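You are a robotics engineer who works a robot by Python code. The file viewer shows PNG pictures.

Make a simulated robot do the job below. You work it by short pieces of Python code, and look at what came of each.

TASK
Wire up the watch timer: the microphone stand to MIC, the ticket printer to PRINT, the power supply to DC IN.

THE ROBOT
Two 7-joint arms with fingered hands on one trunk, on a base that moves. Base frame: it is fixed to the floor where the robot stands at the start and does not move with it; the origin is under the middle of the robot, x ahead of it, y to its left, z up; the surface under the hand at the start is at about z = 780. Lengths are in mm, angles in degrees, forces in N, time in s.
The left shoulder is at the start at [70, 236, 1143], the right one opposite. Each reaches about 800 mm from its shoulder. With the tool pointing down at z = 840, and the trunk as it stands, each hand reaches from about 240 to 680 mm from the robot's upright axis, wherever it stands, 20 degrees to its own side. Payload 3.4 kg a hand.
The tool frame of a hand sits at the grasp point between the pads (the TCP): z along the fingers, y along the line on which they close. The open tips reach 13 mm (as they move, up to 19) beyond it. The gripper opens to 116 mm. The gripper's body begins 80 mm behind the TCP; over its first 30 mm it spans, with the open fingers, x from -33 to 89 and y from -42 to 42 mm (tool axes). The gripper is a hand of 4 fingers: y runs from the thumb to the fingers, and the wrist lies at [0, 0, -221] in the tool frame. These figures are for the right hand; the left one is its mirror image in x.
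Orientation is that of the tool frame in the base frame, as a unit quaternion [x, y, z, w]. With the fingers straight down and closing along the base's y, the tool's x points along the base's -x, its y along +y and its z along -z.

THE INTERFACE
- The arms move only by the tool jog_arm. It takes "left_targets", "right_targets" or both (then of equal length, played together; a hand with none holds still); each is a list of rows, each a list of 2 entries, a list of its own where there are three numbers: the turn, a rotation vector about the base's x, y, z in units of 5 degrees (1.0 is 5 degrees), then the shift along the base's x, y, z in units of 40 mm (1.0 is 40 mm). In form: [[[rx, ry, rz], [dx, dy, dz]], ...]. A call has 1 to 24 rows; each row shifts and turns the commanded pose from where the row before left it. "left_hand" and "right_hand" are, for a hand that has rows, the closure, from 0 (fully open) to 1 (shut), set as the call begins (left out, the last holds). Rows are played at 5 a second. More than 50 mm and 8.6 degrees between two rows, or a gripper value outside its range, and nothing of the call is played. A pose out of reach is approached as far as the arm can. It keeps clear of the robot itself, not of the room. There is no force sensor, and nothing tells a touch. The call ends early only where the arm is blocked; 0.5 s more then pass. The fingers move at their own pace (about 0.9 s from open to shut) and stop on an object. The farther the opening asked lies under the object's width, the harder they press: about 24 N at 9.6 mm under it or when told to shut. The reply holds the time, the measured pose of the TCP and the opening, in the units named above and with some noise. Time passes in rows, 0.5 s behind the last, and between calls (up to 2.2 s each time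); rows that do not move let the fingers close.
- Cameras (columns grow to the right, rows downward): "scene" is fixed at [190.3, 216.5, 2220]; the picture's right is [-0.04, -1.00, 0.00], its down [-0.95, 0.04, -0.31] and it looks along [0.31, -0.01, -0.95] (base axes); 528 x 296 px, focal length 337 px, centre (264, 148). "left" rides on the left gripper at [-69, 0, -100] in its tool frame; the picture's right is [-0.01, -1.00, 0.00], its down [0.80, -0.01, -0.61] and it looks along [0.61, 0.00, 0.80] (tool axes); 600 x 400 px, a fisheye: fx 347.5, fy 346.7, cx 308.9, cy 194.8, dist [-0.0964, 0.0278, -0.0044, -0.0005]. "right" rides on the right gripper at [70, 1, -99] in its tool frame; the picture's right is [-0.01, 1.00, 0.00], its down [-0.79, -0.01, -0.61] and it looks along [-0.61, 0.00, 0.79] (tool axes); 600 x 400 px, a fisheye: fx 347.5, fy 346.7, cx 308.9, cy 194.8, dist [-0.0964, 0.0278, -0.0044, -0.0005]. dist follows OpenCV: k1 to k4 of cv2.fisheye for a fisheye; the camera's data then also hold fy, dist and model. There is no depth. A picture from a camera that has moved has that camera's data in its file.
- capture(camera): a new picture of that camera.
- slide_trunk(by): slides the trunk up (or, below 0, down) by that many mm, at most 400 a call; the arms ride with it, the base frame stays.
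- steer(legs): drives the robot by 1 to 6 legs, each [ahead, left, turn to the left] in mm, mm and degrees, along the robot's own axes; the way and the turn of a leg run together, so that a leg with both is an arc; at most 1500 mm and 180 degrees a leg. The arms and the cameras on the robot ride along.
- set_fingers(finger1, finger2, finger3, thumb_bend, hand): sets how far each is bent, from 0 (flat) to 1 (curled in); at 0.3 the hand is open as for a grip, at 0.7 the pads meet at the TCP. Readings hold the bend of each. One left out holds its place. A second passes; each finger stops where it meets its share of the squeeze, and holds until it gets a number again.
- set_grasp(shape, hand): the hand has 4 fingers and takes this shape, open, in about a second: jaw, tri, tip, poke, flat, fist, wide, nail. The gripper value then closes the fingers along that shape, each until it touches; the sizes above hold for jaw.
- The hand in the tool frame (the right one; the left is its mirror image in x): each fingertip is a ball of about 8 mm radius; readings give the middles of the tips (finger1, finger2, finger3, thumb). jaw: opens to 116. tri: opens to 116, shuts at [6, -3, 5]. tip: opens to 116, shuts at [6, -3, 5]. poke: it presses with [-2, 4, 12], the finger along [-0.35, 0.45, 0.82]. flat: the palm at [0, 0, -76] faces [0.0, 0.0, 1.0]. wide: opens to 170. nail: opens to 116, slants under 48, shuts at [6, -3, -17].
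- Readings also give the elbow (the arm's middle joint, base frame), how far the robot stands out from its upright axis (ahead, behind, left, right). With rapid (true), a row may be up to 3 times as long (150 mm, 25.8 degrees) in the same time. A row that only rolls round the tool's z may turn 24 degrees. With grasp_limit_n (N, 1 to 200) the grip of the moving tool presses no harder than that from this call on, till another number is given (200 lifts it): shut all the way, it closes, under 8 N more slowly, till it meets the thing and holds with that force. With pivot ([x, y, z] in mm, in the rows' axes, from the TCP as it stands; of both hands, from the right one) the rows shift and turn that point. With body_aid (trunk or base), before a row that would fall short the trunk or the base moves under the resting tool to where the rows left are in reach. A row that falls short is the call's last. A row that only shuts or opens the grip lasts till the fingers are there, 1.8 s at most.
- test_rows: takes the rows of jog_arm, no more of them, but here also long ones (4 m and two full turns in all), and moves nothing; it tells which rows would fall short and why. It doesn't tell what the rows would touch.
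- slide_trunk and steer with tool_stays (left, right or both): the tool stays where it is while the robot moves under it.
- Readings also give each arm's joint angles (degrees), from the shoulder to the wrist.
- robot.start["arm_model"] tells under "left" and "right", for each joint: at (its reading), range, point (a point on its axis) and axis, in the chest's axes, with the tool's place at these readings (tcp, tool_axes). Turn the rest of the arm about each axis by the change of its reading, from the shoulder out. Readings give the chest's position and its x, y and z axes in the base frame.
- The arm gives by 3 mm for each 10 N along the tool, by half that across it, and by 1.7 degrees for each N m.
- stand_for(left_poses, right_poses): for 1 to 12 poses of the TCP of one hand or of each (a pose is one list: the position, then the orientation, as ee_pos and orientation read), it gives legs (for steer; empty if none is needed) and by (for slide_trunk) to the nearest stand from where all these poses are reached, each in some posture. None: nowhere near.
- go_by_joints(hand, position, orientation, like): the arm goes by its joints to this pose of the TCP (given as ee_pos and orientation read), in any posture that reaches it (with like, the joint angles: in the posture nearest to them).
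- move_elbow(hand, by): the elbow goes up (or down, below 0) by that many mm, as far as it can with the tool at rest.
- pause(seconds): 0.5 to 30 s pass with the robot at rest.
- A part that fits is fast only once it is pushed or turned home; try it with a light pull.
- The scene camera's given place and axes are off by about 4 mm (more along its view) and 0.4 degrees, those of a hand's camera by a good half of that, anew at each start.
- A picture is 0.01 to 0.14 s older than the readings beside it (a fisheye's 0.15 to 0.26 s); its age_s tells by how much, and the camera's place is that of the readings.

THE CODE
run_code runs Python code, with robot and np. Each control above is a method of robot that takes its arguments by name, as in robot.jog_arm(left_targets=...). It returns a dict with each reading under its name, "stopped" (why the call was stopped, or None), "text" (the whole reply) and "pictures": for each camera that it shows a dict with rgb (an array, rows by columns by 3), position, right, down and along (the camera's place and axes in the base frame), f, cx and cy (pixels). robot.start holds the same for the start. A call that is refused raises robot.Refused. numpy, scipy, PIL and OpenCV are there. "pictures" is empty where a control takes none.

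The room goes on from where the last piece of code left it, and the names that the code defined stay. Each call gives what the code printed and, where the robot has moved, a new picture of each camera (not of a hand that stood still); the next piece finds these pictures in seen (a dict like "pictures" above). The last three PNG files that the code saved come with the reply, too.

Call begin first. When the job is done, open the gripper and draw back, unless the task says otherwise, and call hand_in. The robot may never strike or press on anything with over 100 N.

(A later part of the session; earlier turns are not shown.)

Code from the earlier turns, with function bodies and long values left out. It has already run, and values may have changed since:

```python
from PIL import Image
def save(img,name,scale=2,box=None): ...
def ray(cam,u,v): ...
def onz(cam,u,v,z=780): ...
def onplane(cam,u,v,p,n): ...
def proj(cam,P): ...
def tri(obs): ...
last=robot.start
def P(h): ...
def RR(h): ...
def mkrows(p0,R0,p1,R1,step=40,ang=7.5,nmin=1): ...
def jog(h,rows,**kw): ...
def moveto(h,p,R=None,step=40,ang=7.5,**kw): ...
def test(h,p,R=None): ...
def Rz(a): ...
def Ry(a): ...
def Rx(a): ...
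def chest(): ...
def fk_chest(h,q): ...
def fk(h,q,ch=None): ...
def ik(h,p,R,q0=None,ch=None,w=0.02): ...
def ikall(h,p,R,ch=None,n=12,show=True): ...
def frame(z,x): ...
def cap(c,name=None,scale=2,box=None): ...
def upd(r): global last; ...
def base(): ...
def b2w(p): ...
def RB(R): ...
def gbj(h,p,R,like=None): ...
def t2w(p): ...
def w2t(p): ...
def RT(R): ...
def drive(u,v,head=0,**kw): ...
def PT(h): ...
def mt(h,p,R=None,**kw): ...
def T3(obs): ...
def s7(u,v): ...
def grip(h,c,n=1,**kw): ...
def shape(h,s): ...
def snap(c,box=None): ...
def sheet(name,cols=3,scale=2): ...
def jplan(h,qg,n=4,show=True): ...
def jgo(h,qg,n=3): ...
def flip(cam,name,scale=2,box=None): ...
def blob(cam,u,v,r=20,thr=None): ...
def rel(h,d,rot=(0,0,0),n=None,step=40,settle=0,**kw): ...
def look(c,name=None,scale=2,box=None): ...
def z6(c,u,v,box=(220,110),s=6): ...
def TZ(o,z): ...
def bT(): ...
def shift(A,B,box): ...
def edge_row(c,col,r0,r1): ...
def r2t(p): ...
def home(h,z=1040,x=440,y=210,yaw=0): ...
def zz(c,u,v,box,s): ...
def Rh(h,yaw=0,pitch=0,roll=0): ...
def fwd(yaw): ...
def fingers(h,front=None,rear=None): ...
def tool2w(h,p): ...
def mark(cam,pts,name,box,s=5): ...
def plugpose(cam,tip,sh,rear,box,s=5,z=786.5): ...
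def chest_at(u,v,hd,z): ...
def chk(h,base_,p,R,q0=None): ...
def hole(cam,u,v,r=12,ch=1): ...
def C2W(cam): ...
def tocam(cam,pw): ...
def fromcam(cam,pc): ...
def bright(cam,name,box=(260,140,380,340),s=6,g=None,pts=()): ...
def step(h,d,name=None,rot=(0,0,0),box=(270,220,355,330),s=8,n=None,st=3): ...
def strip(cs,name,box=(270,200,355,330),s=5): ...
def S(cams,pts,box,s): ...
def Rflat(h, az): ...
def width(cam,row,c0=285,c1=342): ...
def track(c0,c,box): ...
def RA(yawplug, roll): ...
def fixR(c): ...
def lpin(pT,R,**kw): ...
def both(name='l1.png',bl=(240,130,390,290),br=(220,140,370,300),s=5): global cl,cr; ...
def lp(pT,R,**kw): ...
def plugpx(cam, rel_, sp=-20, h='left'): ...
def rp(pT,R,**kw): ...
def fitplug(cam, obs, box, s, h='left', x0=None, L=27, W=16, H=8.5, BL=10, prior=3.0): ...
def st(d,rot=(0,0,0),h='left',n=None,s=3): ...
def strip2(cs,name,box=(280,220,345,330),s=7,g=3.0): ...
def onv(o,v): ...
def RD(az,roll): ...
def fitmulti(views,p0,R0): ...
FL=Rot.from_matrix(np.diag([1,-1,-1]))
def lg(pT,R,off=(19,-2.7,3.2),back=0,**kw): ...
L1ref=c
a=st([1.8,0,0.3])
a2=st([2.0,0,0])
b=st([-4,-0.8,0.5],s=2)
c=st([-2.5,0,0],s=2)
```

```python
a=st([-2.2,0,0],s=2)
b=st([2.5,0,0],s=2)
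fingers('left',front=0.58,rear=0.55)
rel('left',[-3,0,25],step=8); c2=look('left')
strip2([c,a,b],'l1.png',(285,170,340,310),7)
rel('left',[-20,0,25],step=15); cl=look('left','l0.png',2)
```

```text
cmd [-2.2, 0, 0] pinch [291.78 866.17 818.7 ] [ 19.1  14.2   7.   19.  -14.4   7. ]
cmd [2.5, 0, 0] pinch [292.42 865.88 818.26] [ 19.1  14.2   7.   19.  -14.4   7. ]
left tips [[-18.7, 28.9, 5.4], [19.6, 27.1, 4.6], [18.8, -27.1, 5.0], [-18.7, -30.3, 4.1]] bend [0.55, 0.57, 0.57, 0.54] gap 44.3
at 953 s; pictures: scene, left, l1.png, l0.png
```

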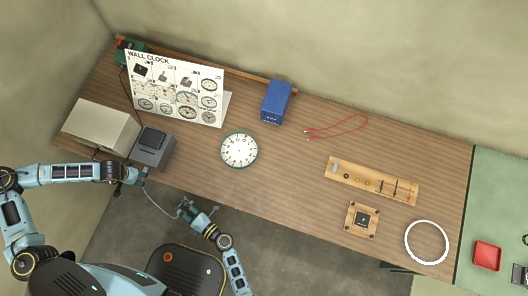

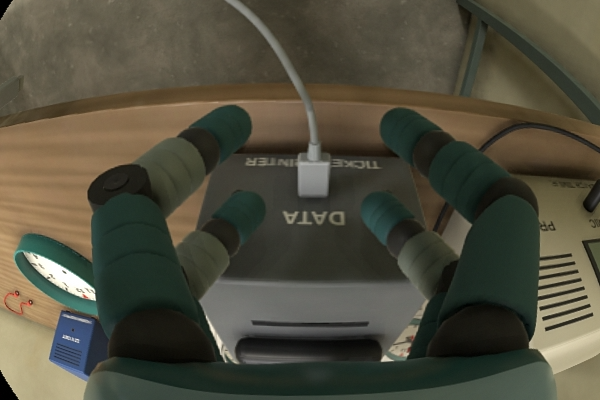

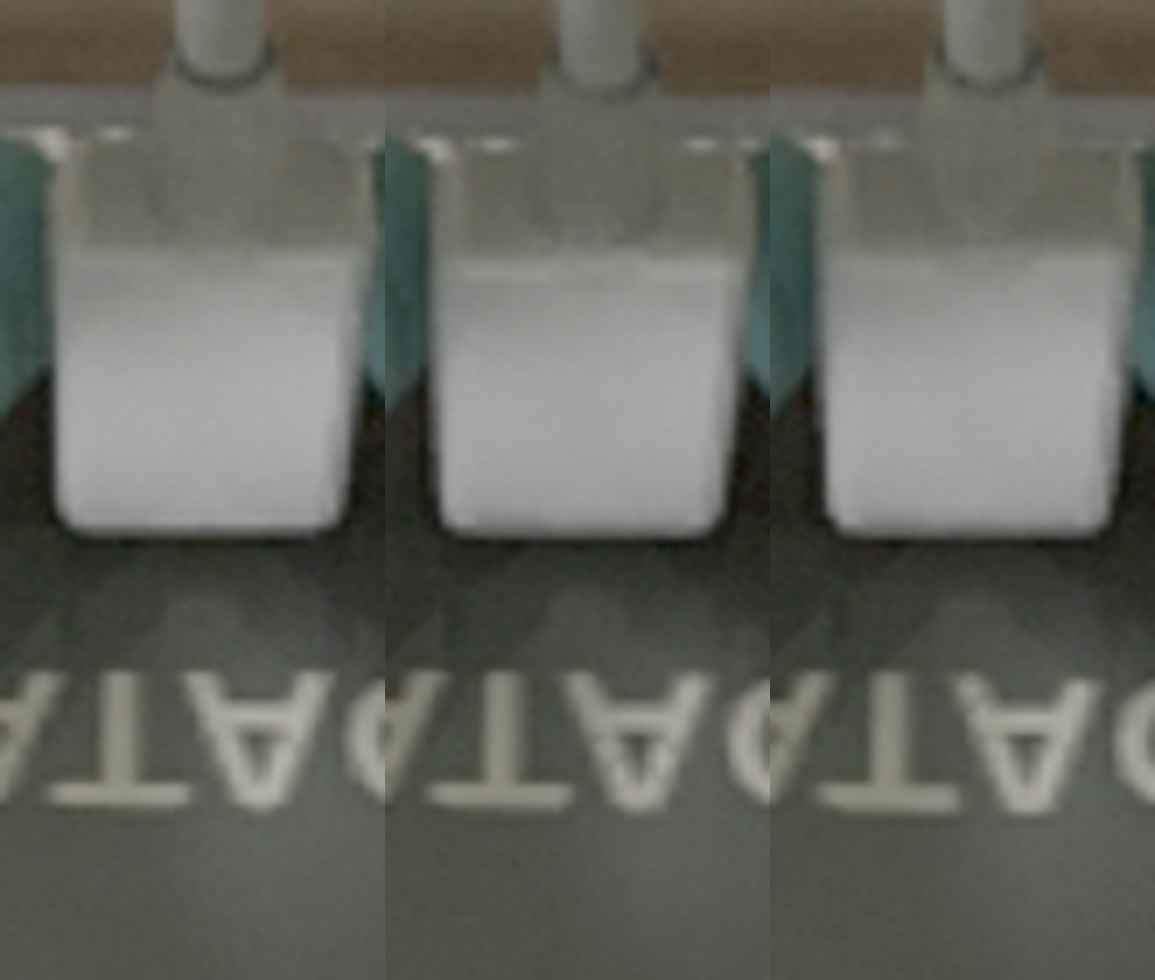

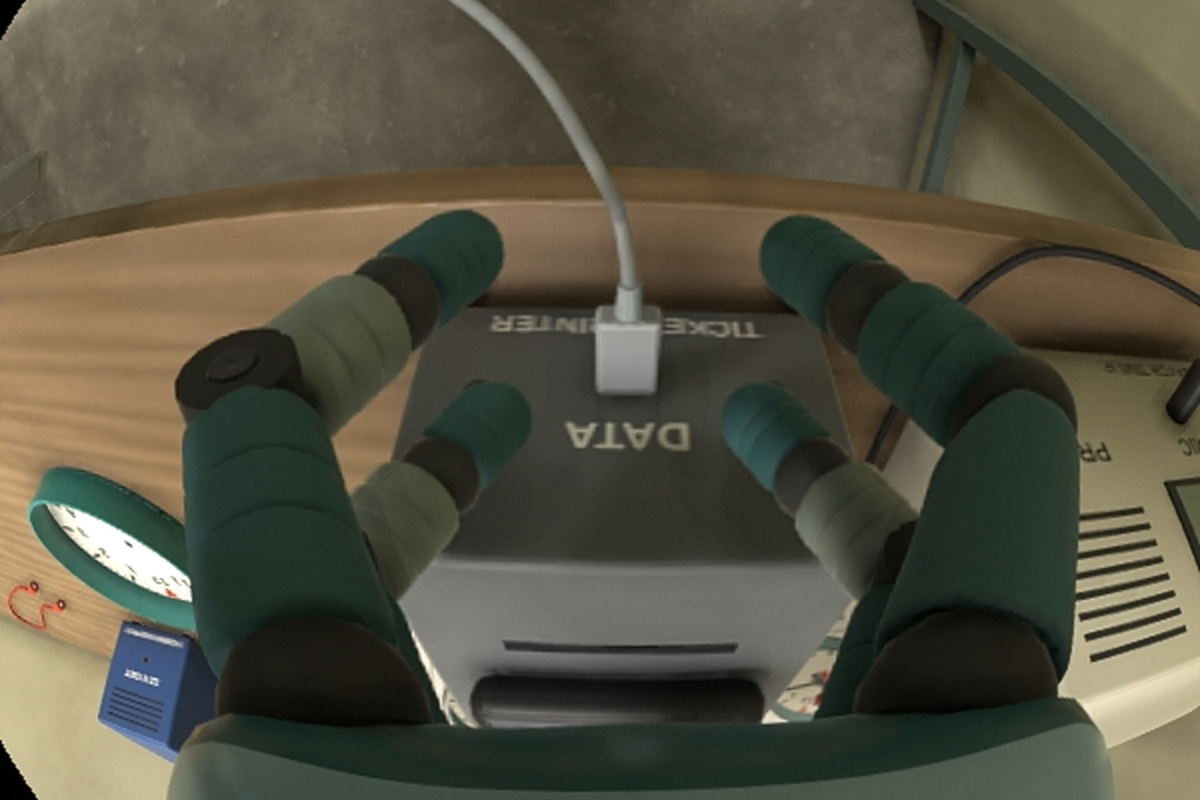

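```python
mt('left',[210,920,900],Rh('left',10,-5),step=25)
mt('right',[180,730,930],RD(70,90),step=20)
upd(robot.slide_trunk(by=160)); print(PT('left'),PT('right'),last['chest position'])
ch=None
r=test('left',t2w([170,870,990]),RT(Rflat('left',-61)))
cr=look('right','r0.png',2)
```

```text
left T [210.34 919.18 900.  ] err [ 0.34 -0.82  0.  ] ang 0.68 j [98.6, 71.3, -111.1, 127.4, -100.1, 75.7, 156.5] elbowT [   0.9  1146.42 1186.4 ]
right T [179.03 730.5  932.2 ] err [-0.97  0.5   2.2 ] ang 0.44 j [7.2, 39.2, -53.9, 119.7, 116.1, -10.9, 91.6] elbowT [-65.83 267.22 955.1 ]
[ 210.45  918.9  1058.8 ] [ 179.86  731.98 1092.  ] [64.6, 680.0, 1339.4]
every row is in reach
left fingertips at the last pose, as now bent (base frame): [[495.0, 754.0, 1010.0], [492.0, 754.0, 972.0], [439.0, 746.0, 972.0], [436.0, 747.0, 1010.0]]
at 959 s; pictures: scene, right, left, r0.png
```

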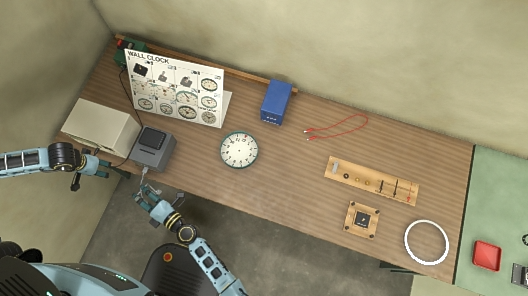

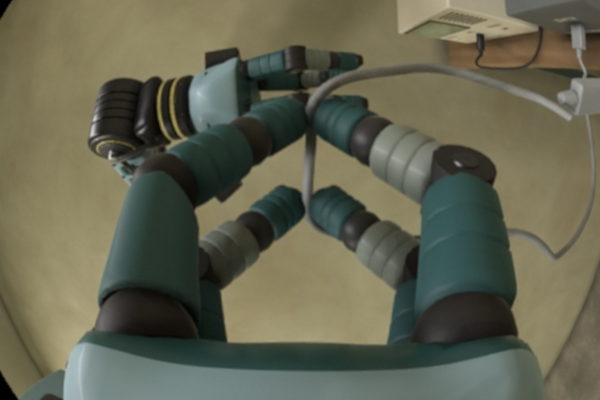

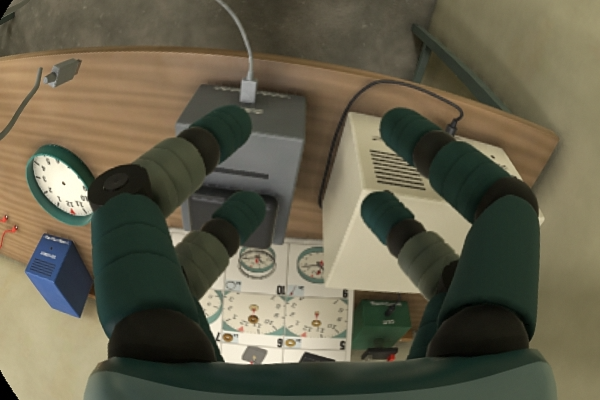

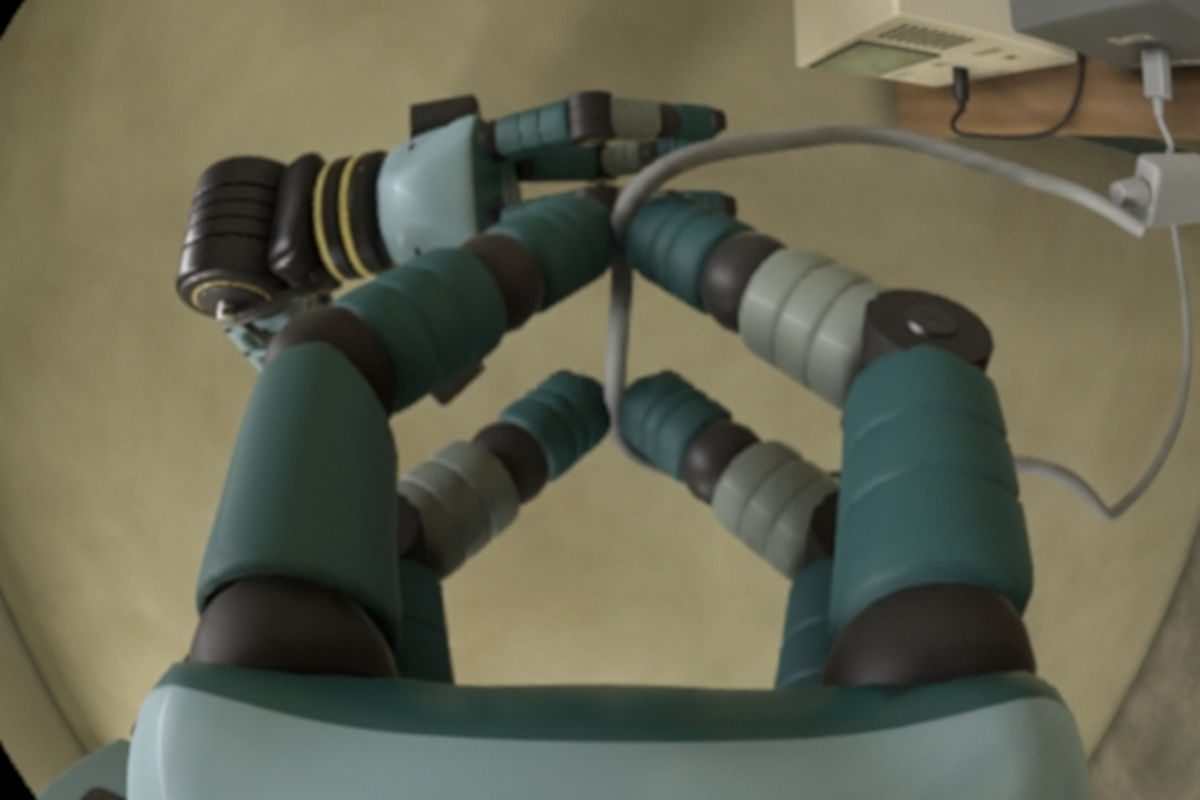

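```python
r=test('left',t2w([225,890,1000]),RT(Rflat('left',-80)))
mt('left',[225,890,1000],Rflat('left',-80),step=20,ang=6)
upd(robot.pause(seconds=2))
cl=cap('left','l0.png',2)
```

```text
every row is in reach
left fingertips at the last pose, as now bent (base frame): [[552.0, 744.0, 1020.0], [549.0, 744.0, 982.0], [496.0, 754.0, 982.0], [493.0, 756.0, 1020.0]]
left T [ 223.64  889.78 1001.4 ] err [-1.36 -0.22  1.4 ] ang 0.31 j [51.1, 63.3, -104.2, 73.5, 14.2, 74.9, 125.6] elbowT [  -2.25 1128.36 1243.  ]
at 969 s; pictures: scene, left, l0.png
```

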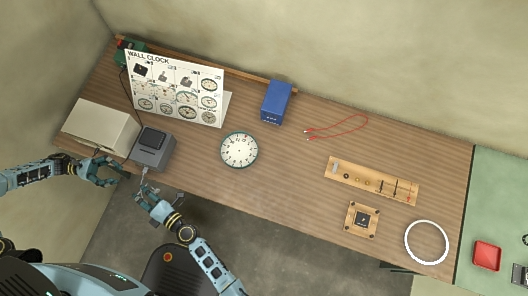

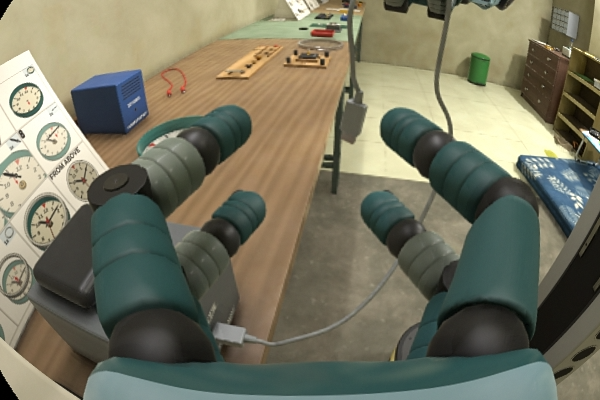

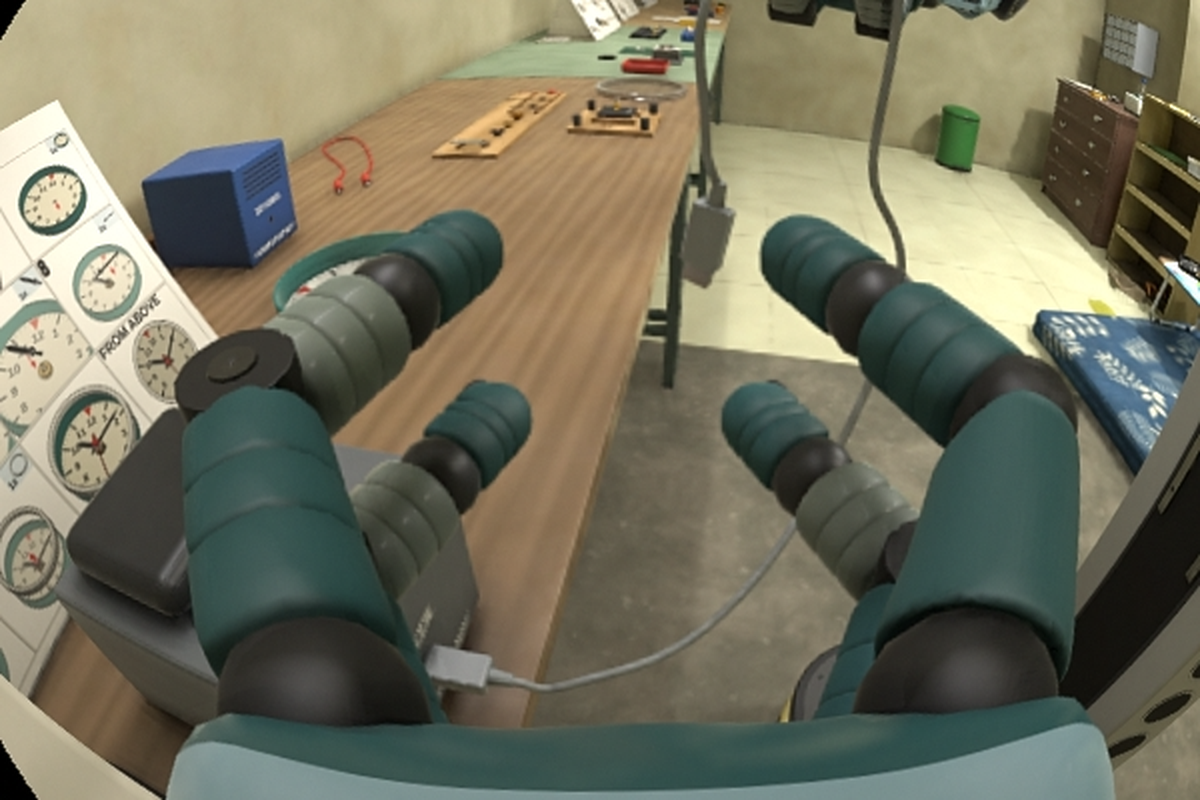

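```python
W=[]
for p in [(235,835,985),(205,835,985),(220,820,965)]:
    mt('left',p,Rflat('left',-80),step=15); W.append(look('left'))
box=(260,50,400,230)
Image.fromarray(np.hstack([bright(c,None,box,4) for c in W])).save('l1.png')
```

```text
left T [234.66 835.16 985.  ] err [-0.34  0.16  0.  ] ang 0.17 j [49.3, 57.1, -102.7, 74.4, 15.8, 67.8, 123.7] elbowT [  12.06 1112.47 1224.9 ]
left T [205.14 835.82 985.4 ] err [0.14 0.82 0.4 ] ang 0.44 j [47.2, 61.3, -103.0, 80.9, 15.6, 65.9, 120.4] elbowT [  -4.28 1119.26 1230.9 ]
left T [220.55 816.72 962.6 ] err [ 0.55 -3.28 -2.4 ] ang 0.24 j [46.0, 54.4, -102.3, 73.4, 16.1, 66.6, 120.3] elbowT [  14.37 1101.49 1208.3 ]
at 974 s; pictures: scene, left, l1.png
```

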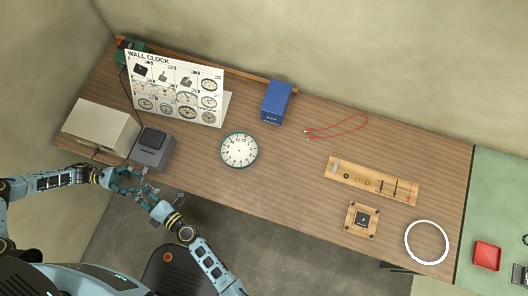

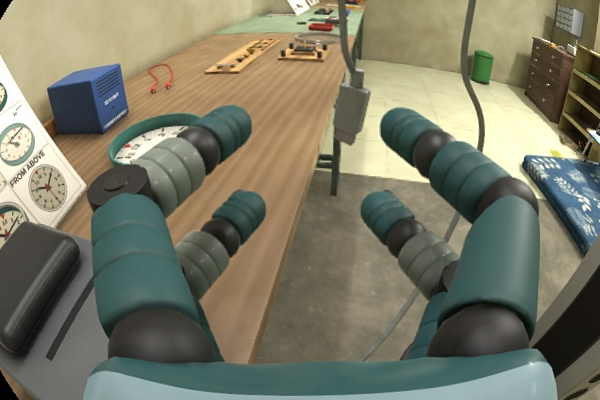

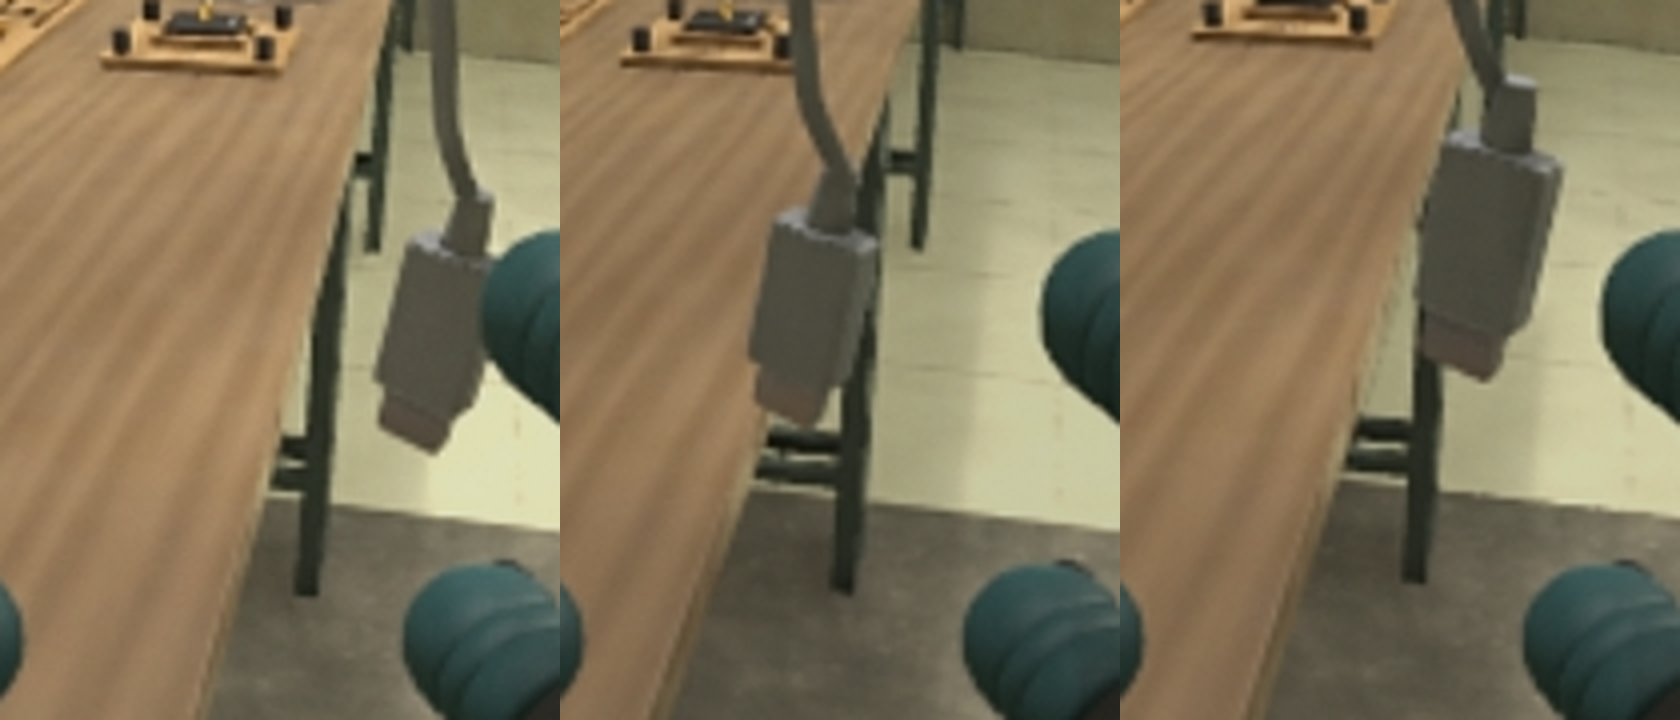

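```python
r=test('right',t2w([178,722,1092]),RT(RD(105,90)))
mt('right',[178,722,1092],RD(105,90),ang=2.5)
mt('left',[215,845,980],Rflat('left',-80),step=15)
upd(robot.pause(seconds=8))
W=[cap('left'),look('left'),look('left')]
Image.fromarray(np.hstack([bright(c,None,box,4) for c in W])).save('l1.png')
```

```text
every row is in reach
right fingertips at the last pose, as now bent (base frame): [[439.0, 614.0, 1081.0], [402.0, 618.0, 1083.0], [402.0, 618.0, 1099.0], [439.0, 615.0, 1098.0]]
right T [ 179.09  721.23 1090.9 ] err [ 1.09 -0.77 -1.1 ] ang 0.57 j [23.9, 30.5, -50.4, 95.1, 128.9, -59.6, 87.6] elbowT [   9.79  302.8  1123.3 ]
left T [214.26 846.51 980.6 ] err [-0.74  1.51  0.6 ] ang 0.17 j [47.3, 60.1, -102.4, 76.8, 14.8, 68.5, 121.8] elbowT [  -0.66 1120.73 1224.3 ]
at 988 s; pictures: scene, right, left, l1.png
```

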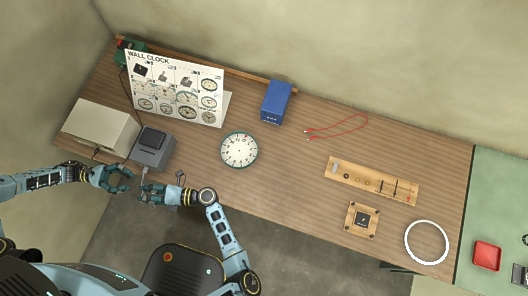

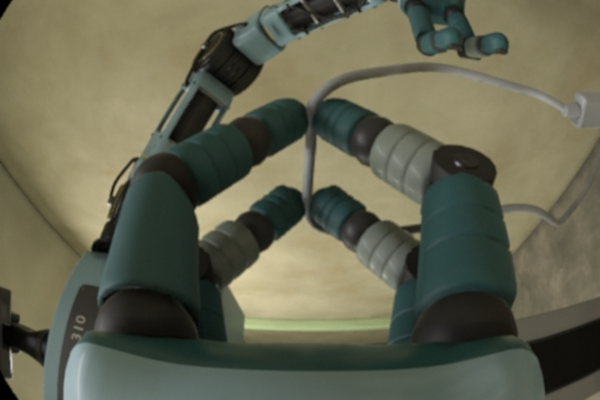

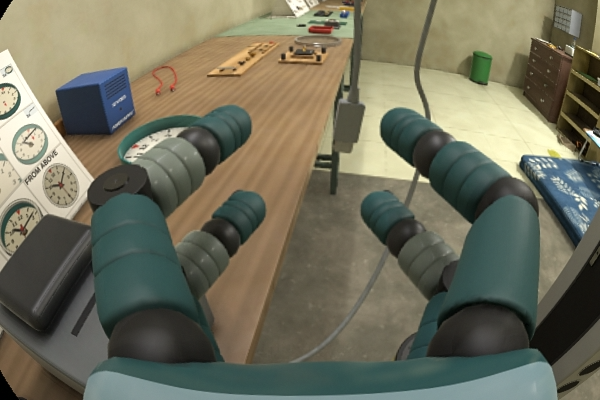

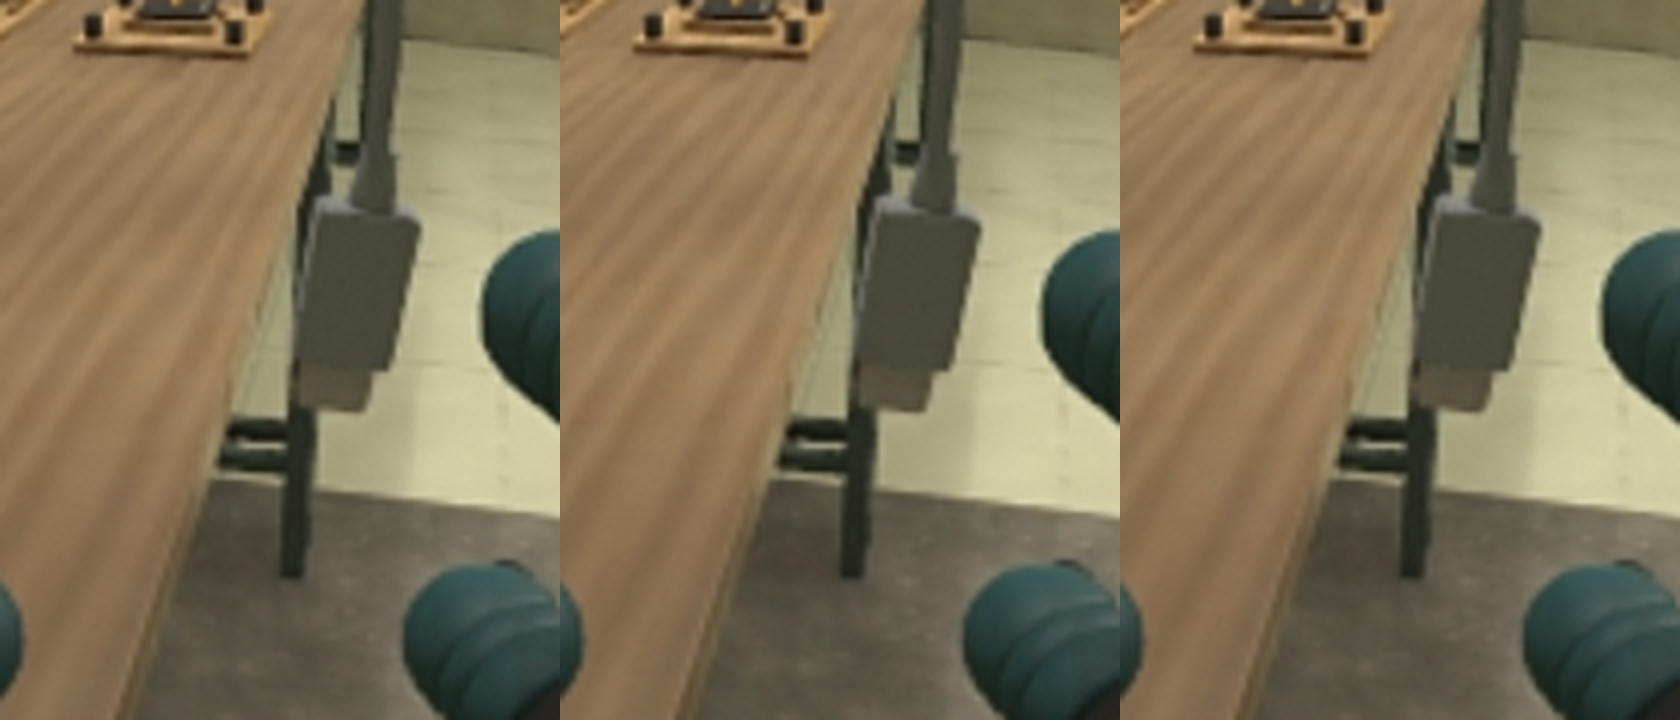

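```python
W=[]
for p in [(215,805,985),(180,802,985),(198,785,985)]:
    mt('left',p,Rflat('left',-80),step=12); W.append(look('left'))
boxes=[(310,60,400,220),(235,60,325,220),(270,80,360,240)]
Image.fromarray(np.hstack([bright(c,None,b_,6) for c,b_ in zip(W,boxes)])).save('l1.png')
```

```text
left T [213.73 803.58 986.2 ] err [-1.27 -1.42  1.2 ] ang 0.22 j [48.6, 58.5, -103.6, 82.6, 16.7, 61.6, 119.9] elbowT [   7.46 1112.77 1225.5 ]
left T [180.89 801.71 984.7 ] err [ 0.89 -0.29 -0.3 ] ang 0.53 j [45.7, 61.8, -103.7, 88.2, 17.0, 60.2, 115.8] elbowT [  -8.79 1124.72 1228.  ]
left T [197.26 785.74 986.  ] err [-0.74  0.74  1.  ] ang 0.18 j [47.0, 58.9, -103.0, 86.9, 17.1, 58.1, 117.6] elbowT [   3.4  1115.31 1225.6 ]
at 993 s; pictures: scene, left, l1.png
```

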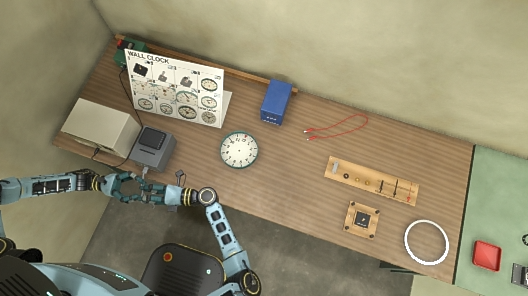

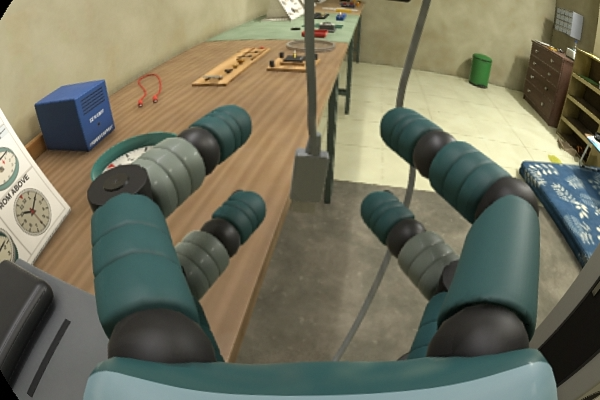

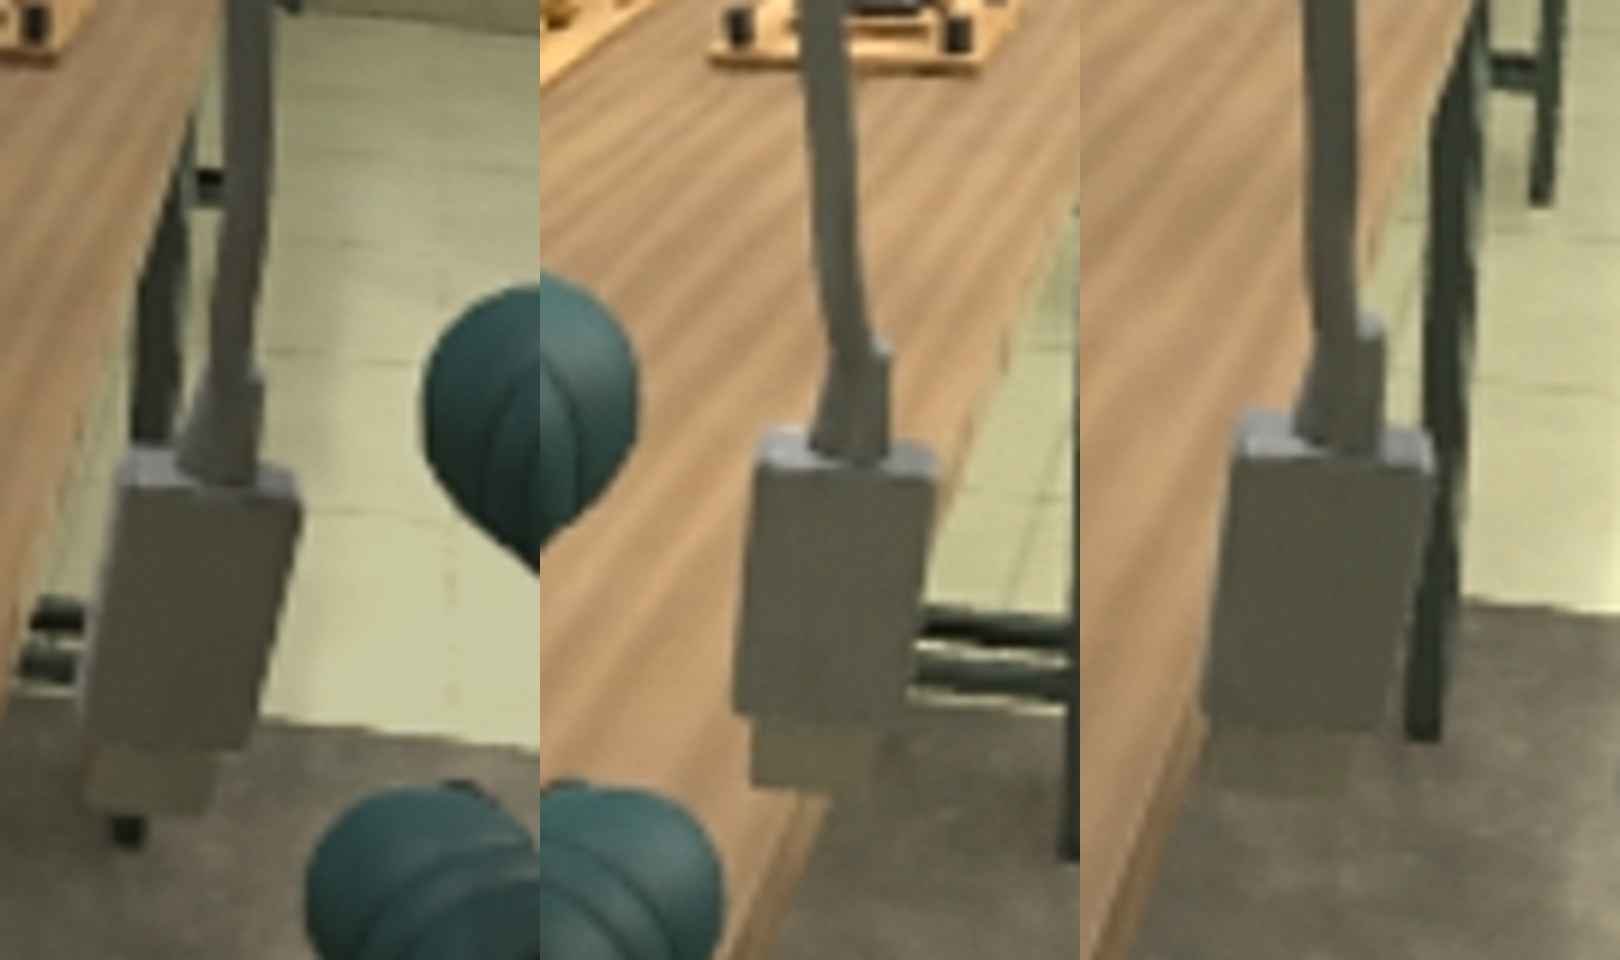

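```python
views=[(W[0],dict(rl=(130,486),rr=(294,499),sl=(88,740),sr=(240,750),tl=(91,808),tr=(204,815),rb=(205,455)),boxes[0],6),
 (W[1],dict(rl=(222,464),rr=(388,477),sl=(199,712),sr=(352,730),tl=(215,783),tr=(328,793),rb=(308,432)),boxes[1],6),
 (W[2],dict(rl=(162,454),rr=(346,470),sl=(130,722),sr=(302,735),tl=(140,787),tr=(265,797),rb=(255,418)),boxes[2],6)]
ps,Rp=fitmulti(views,[205,745,955],Rflat('left',-80)*FL)
Rg=Rp*FL; z=Rg.as_matrix()[:,2]; print('az',np.degrees(np.arctan2(z[1],z[0])),'elev',np.degrees(np.arcsin(z[2])))
for ya,xa in ((100,249),(180,246),(260,240)):
  best=None
  for yb in range(0,340,3):
    xb=np.interp(yb,[0,150,270,340],[283,291,299,310])
    p,e=T3([zz(W[0],xa,ya,boxes[0],6),zz(W[1],xb,yb,boxes[1],6)])
    if best is None or max(e)<best[0]: best=(max(e),p)
  print(best, Rp.inv().apply(best[1]-ps).round(1))
```

```text
shoulder [209.6 736.5 938.8] axes x [ 0.11  0.06 -0.99] y [-0.97 -0.19 -0.12] z [-0.19  0.98  0.04] rms 1.34
az -78.81154861174397 elev -2.167068185385099
(0.0, array([ 204.95,  748.85, 1006.53])) [-67.   -5.6  15.6]
(0.1, array([204.83, 748.53, 999.63])) [-60.2  -4.6  15. ]
(0.1, array([205.  , 746.65, 991.81])) [-52.5  -3.5  12.9]
at 993 s; pictures: none, as the robot has not moved
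```

```python
Rg2=Rg*Ry(6)
tgt=ps+Rp.apply([-21,0,0]); print(tgt)
W2=[]
for off in [(19,-12,5),(19,10,5)]:
    lg(tgt,Rg2,off=off,back=20,step=10,ang=4); W2.append(look('left'))
boxes2=[(290,130,380,250),(245,130,335,250)]
Image.fromarray(np.hstack([bright(c,None,b_,7) for c,b_ in zip(W2,boxes2)])).save('l1.png')
```

```text
[207.39 735.24 959.61]
left T [211.98 757.95 983.5 ] err [-0.4  -0.71  0.29] ang 0.34 j [50.3, 59.7, -102.4, 94.5, 14.2, 42.6, 115.1] elbowT [   8.68 1117.19 1233.3 ]
left T [191.65 755.75 980.9 ] err [0.72 1.24 0.22] ang 0.45 j [47.7, 61.6, -101.9, 98.2, 14.9, 40.8, 111.5] elbowT [  -1.01 1121.66 1232.2 ]
at 996 s; pictures: scene, left, l1.png
```

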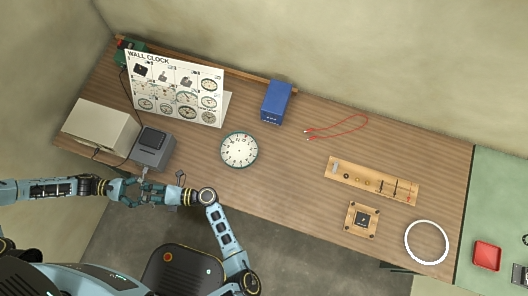

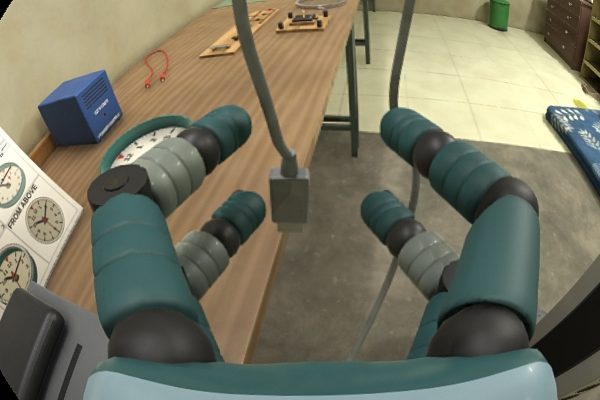

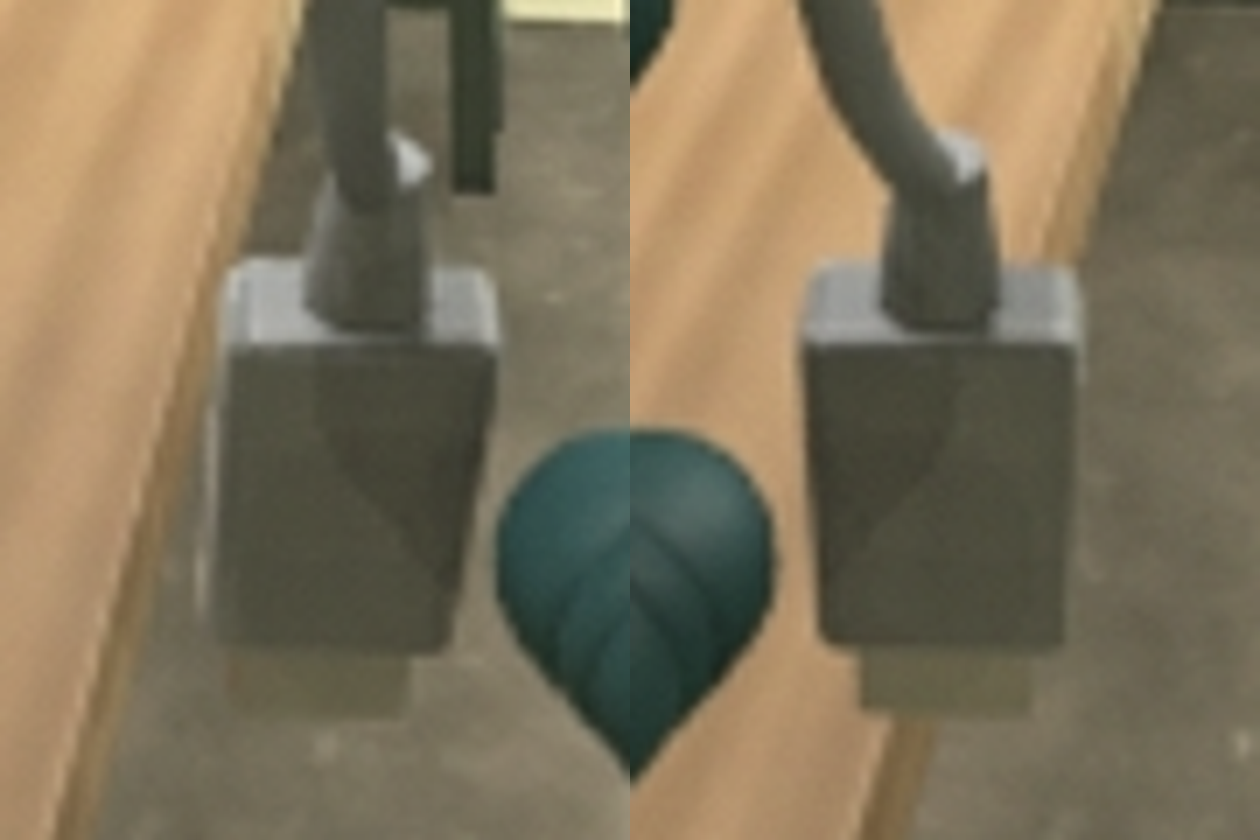

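```python
v2=[(W2[0],dict(rl=(234,346),rr=(492,348),sl=(216,643),sr=(440,650),tl=(235,717),tr=(402,720),rb=(362,262)),boxes2[0],7),
 (W2[1],dict(rl=(180,346),rr=(442,347),sl=(198,641),sr=(428,646),tl=(234,710),tr=(398,714),rb=(313,262)),boxes2[1],7)]
fitmulti(v2,ps,Rp)
ps,Rp=fitmulti(views+v2+v2,ps,Rp)
Rg=Rp*FL; Rg2=Rg*Ry(6); tgt=ps+Rp.apply([-21,0,0]); print(tgt)
lg(tgt,Rg2,off=(19,-1.5,5),back=8,step=8)
lg(tgt,Rg2,off=(19,-1.5,5),back=0,step=4)
fingers('left',front=0.62)
b2=look('left'); print('tgt in tool',RR('left').inv().apply(t2w(tgt)-P('left')))
bright(b2,'l1.png',(255,80,375,280),5,pts=[t2w(ps),t2w(tgt)])
```

```text
shoulder [209.6 740.1 940.8] axes x [ 0.12  0.04 -0.99] y [-0.97 -0.18 -0.13] z [-0.19  0.98  0.02] rms 0.69
shoulder [209.2 740.6 941.5] axes x [ 0.12  0.03 -0.99] y [-0.97 -0.19 -0.12] z [-0.19  0.98  0.01] rms 1.14
[206.71 739.91 962.32]
left T [201.84 749.97 982.9 ] err [-1.84 -0.35  0.21] ang 0.37 j [47.7, 58.7, -101.1, 94.5, 15.2, 43.8, 111.8] elbowT [   2.87 1114.47 1225.2 ]
left T [206.98 741.97 981.5 ] err [ 1.71 -0.56 -0.3 ] ang 0.37 j [47.6, 57.3, -100.9, 93.9, 15.5, 43.0, 111.9] elbowT [   6.78 1110.6  1220.  ]
left tips [[-18.9, 30.1, 5.0], [18.7, 20.5, 4.6], [19.1, -20.1, 5.6], [-18.7, -30.3, 4.1]] bend [0.55, 0.62, 0.62, 0.54] gap 44.4
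tgt in tool [18.5  -3.03  4.13]
at 999 s; pictures: scene, left, l1.png
```

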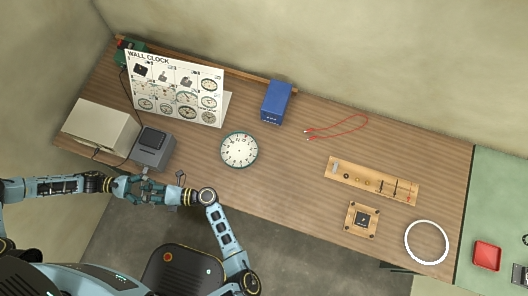

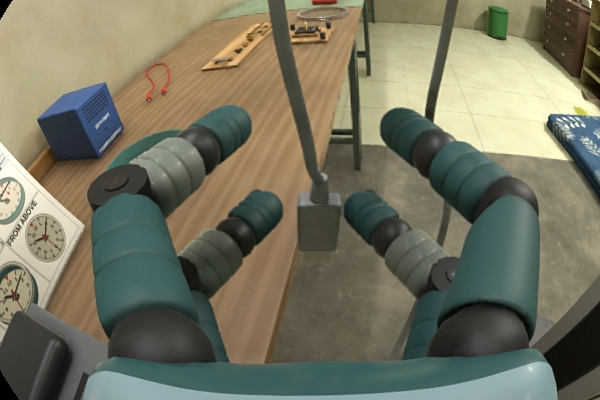

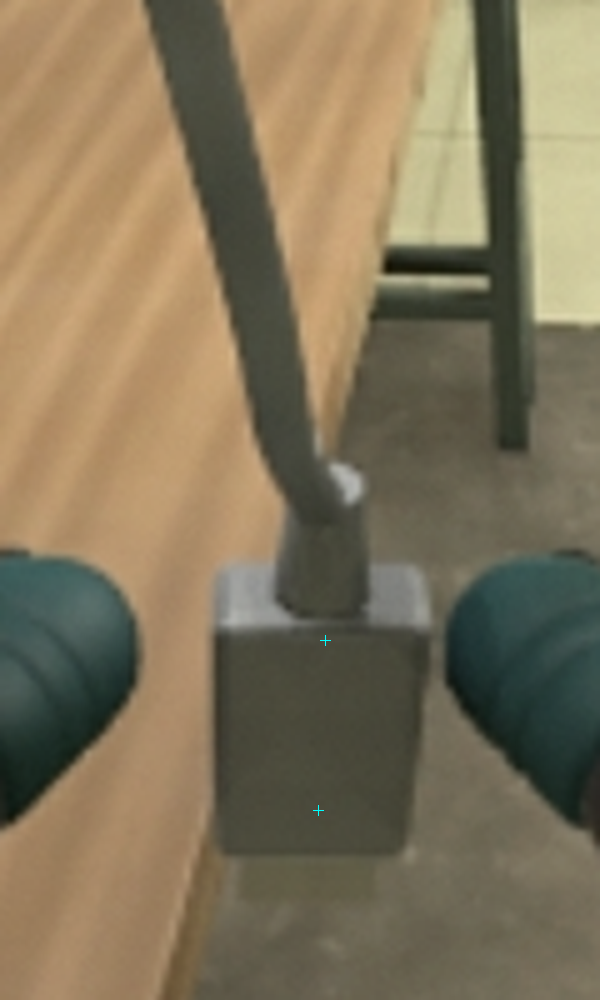

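```python
rel('left',Rg2.apply([-1.8,-2.2,-0.8]),step=3,settle=1)
a=look('left')
fingers('left',front=0.70)
b=look('left')
fingers('left',rear=0.72)
c=look('left')
strip([a,b,c,L1ref],'l1.png',(265,80,365,280),4)
```

```text
left tips [[-18.9, 30.1, 5.0], [18.9, 14.6, 7.5], [19.3, -13.8, 7.6], [-18.7, -30.3, 4.1]] bend [0.55, 0.64, 0.65, 0.54] gap 44.4
left tips [[-18.9, 8.8, 3.6], [18.9, 14.6, 7.5], [19.3, -13.8, 7.6], [-19.7, -6.0, 2.9]] bend [0.7, 0.65, 0.65, 0.73] gap 0.0
at 1004 s; pictures: scene, left, l1.png
```

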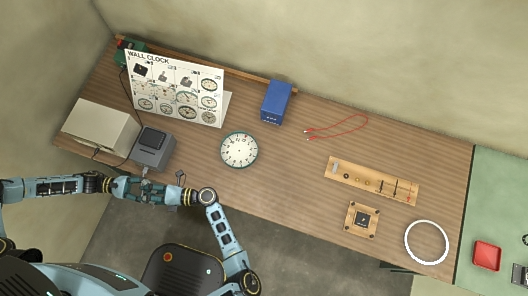

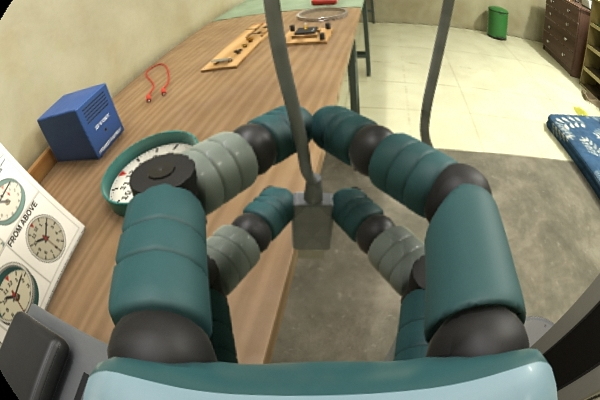

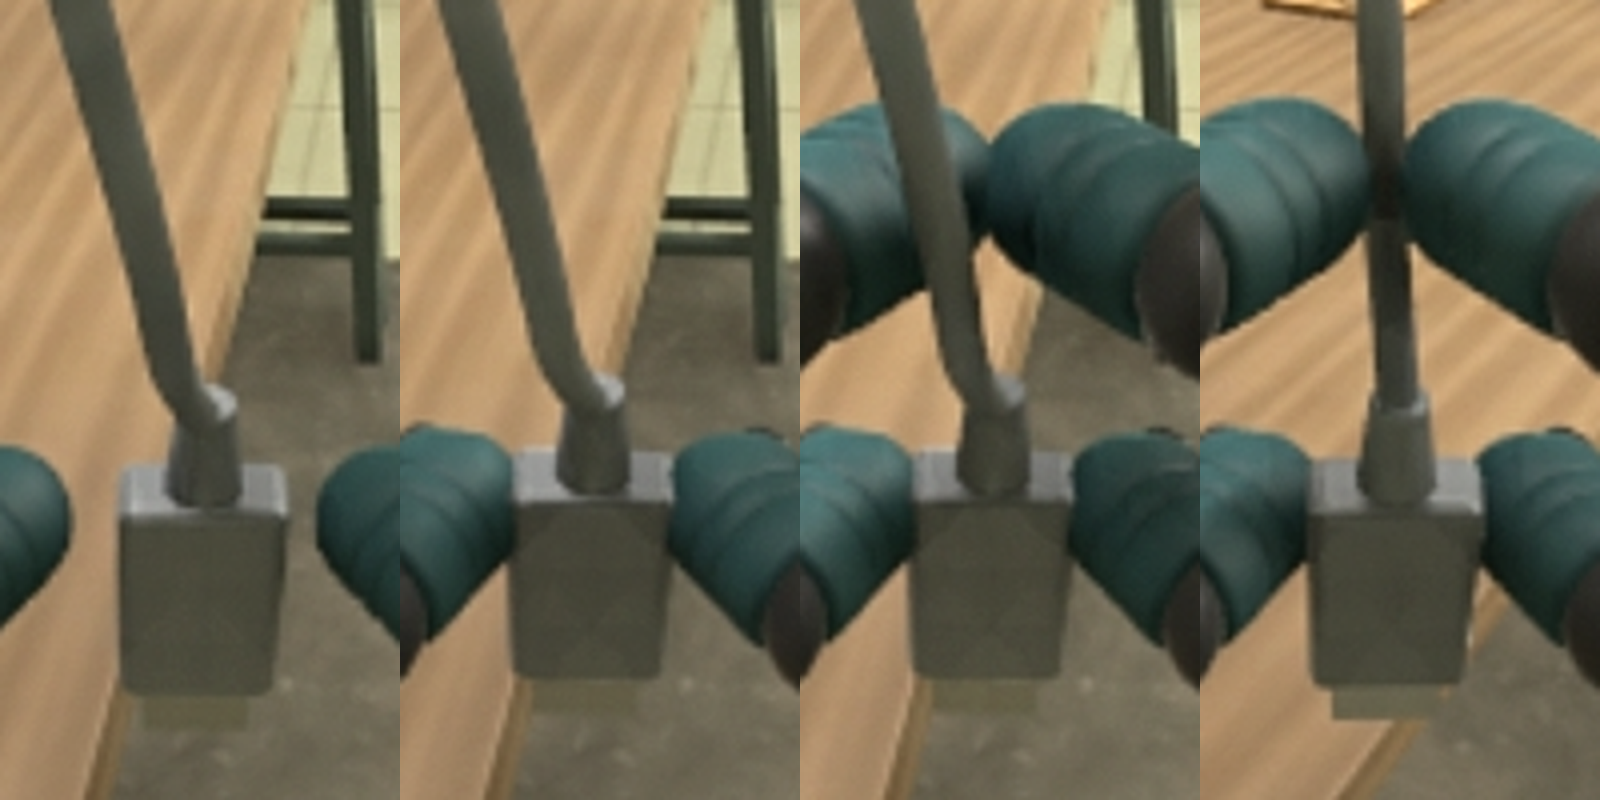

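```python
fingers('left',front=0.62,rear=0.62)
rel('left',Rg2.apply([1.0,0,2.5]),step=3,settle=1)
upd(robot.pause(seconds=2)); a=look('left')
fingers('left',front=0.70)
fingers('left',rear=0.72)
c=look('left')
strip([a,c,L1ref],'l1.png',(275,160,355,280),6)
```

```text
left tips [[-18.6, 20.9, 5.4], [19.0, 19.6, 5.0], [18.6, -20.4, 5.6], [-19.4, -19.8, 4.1]] bend [0.62, 0.62, 0.62, 0.62] gap 24.7
left tips [[-18.6, 20.9, 5.4], [19.3, 13.8, 6.1], [18.9, -15.2, 7.0], [-19.4, -19.8, 4.1]] bend [0.62, 0.65, 0.65, 0.62] gap 24.7
left tips [[-19.2, 7.3, 4.2], [19.3, 13.8, 6.1], [18.9, -15.2, 7.0], [-19.6, -6.0, 4.6]] bend [0.71, 0.65, 0.65, 0.71] gap 0.0
at 1010 s; pictures: scene, l1.png
```

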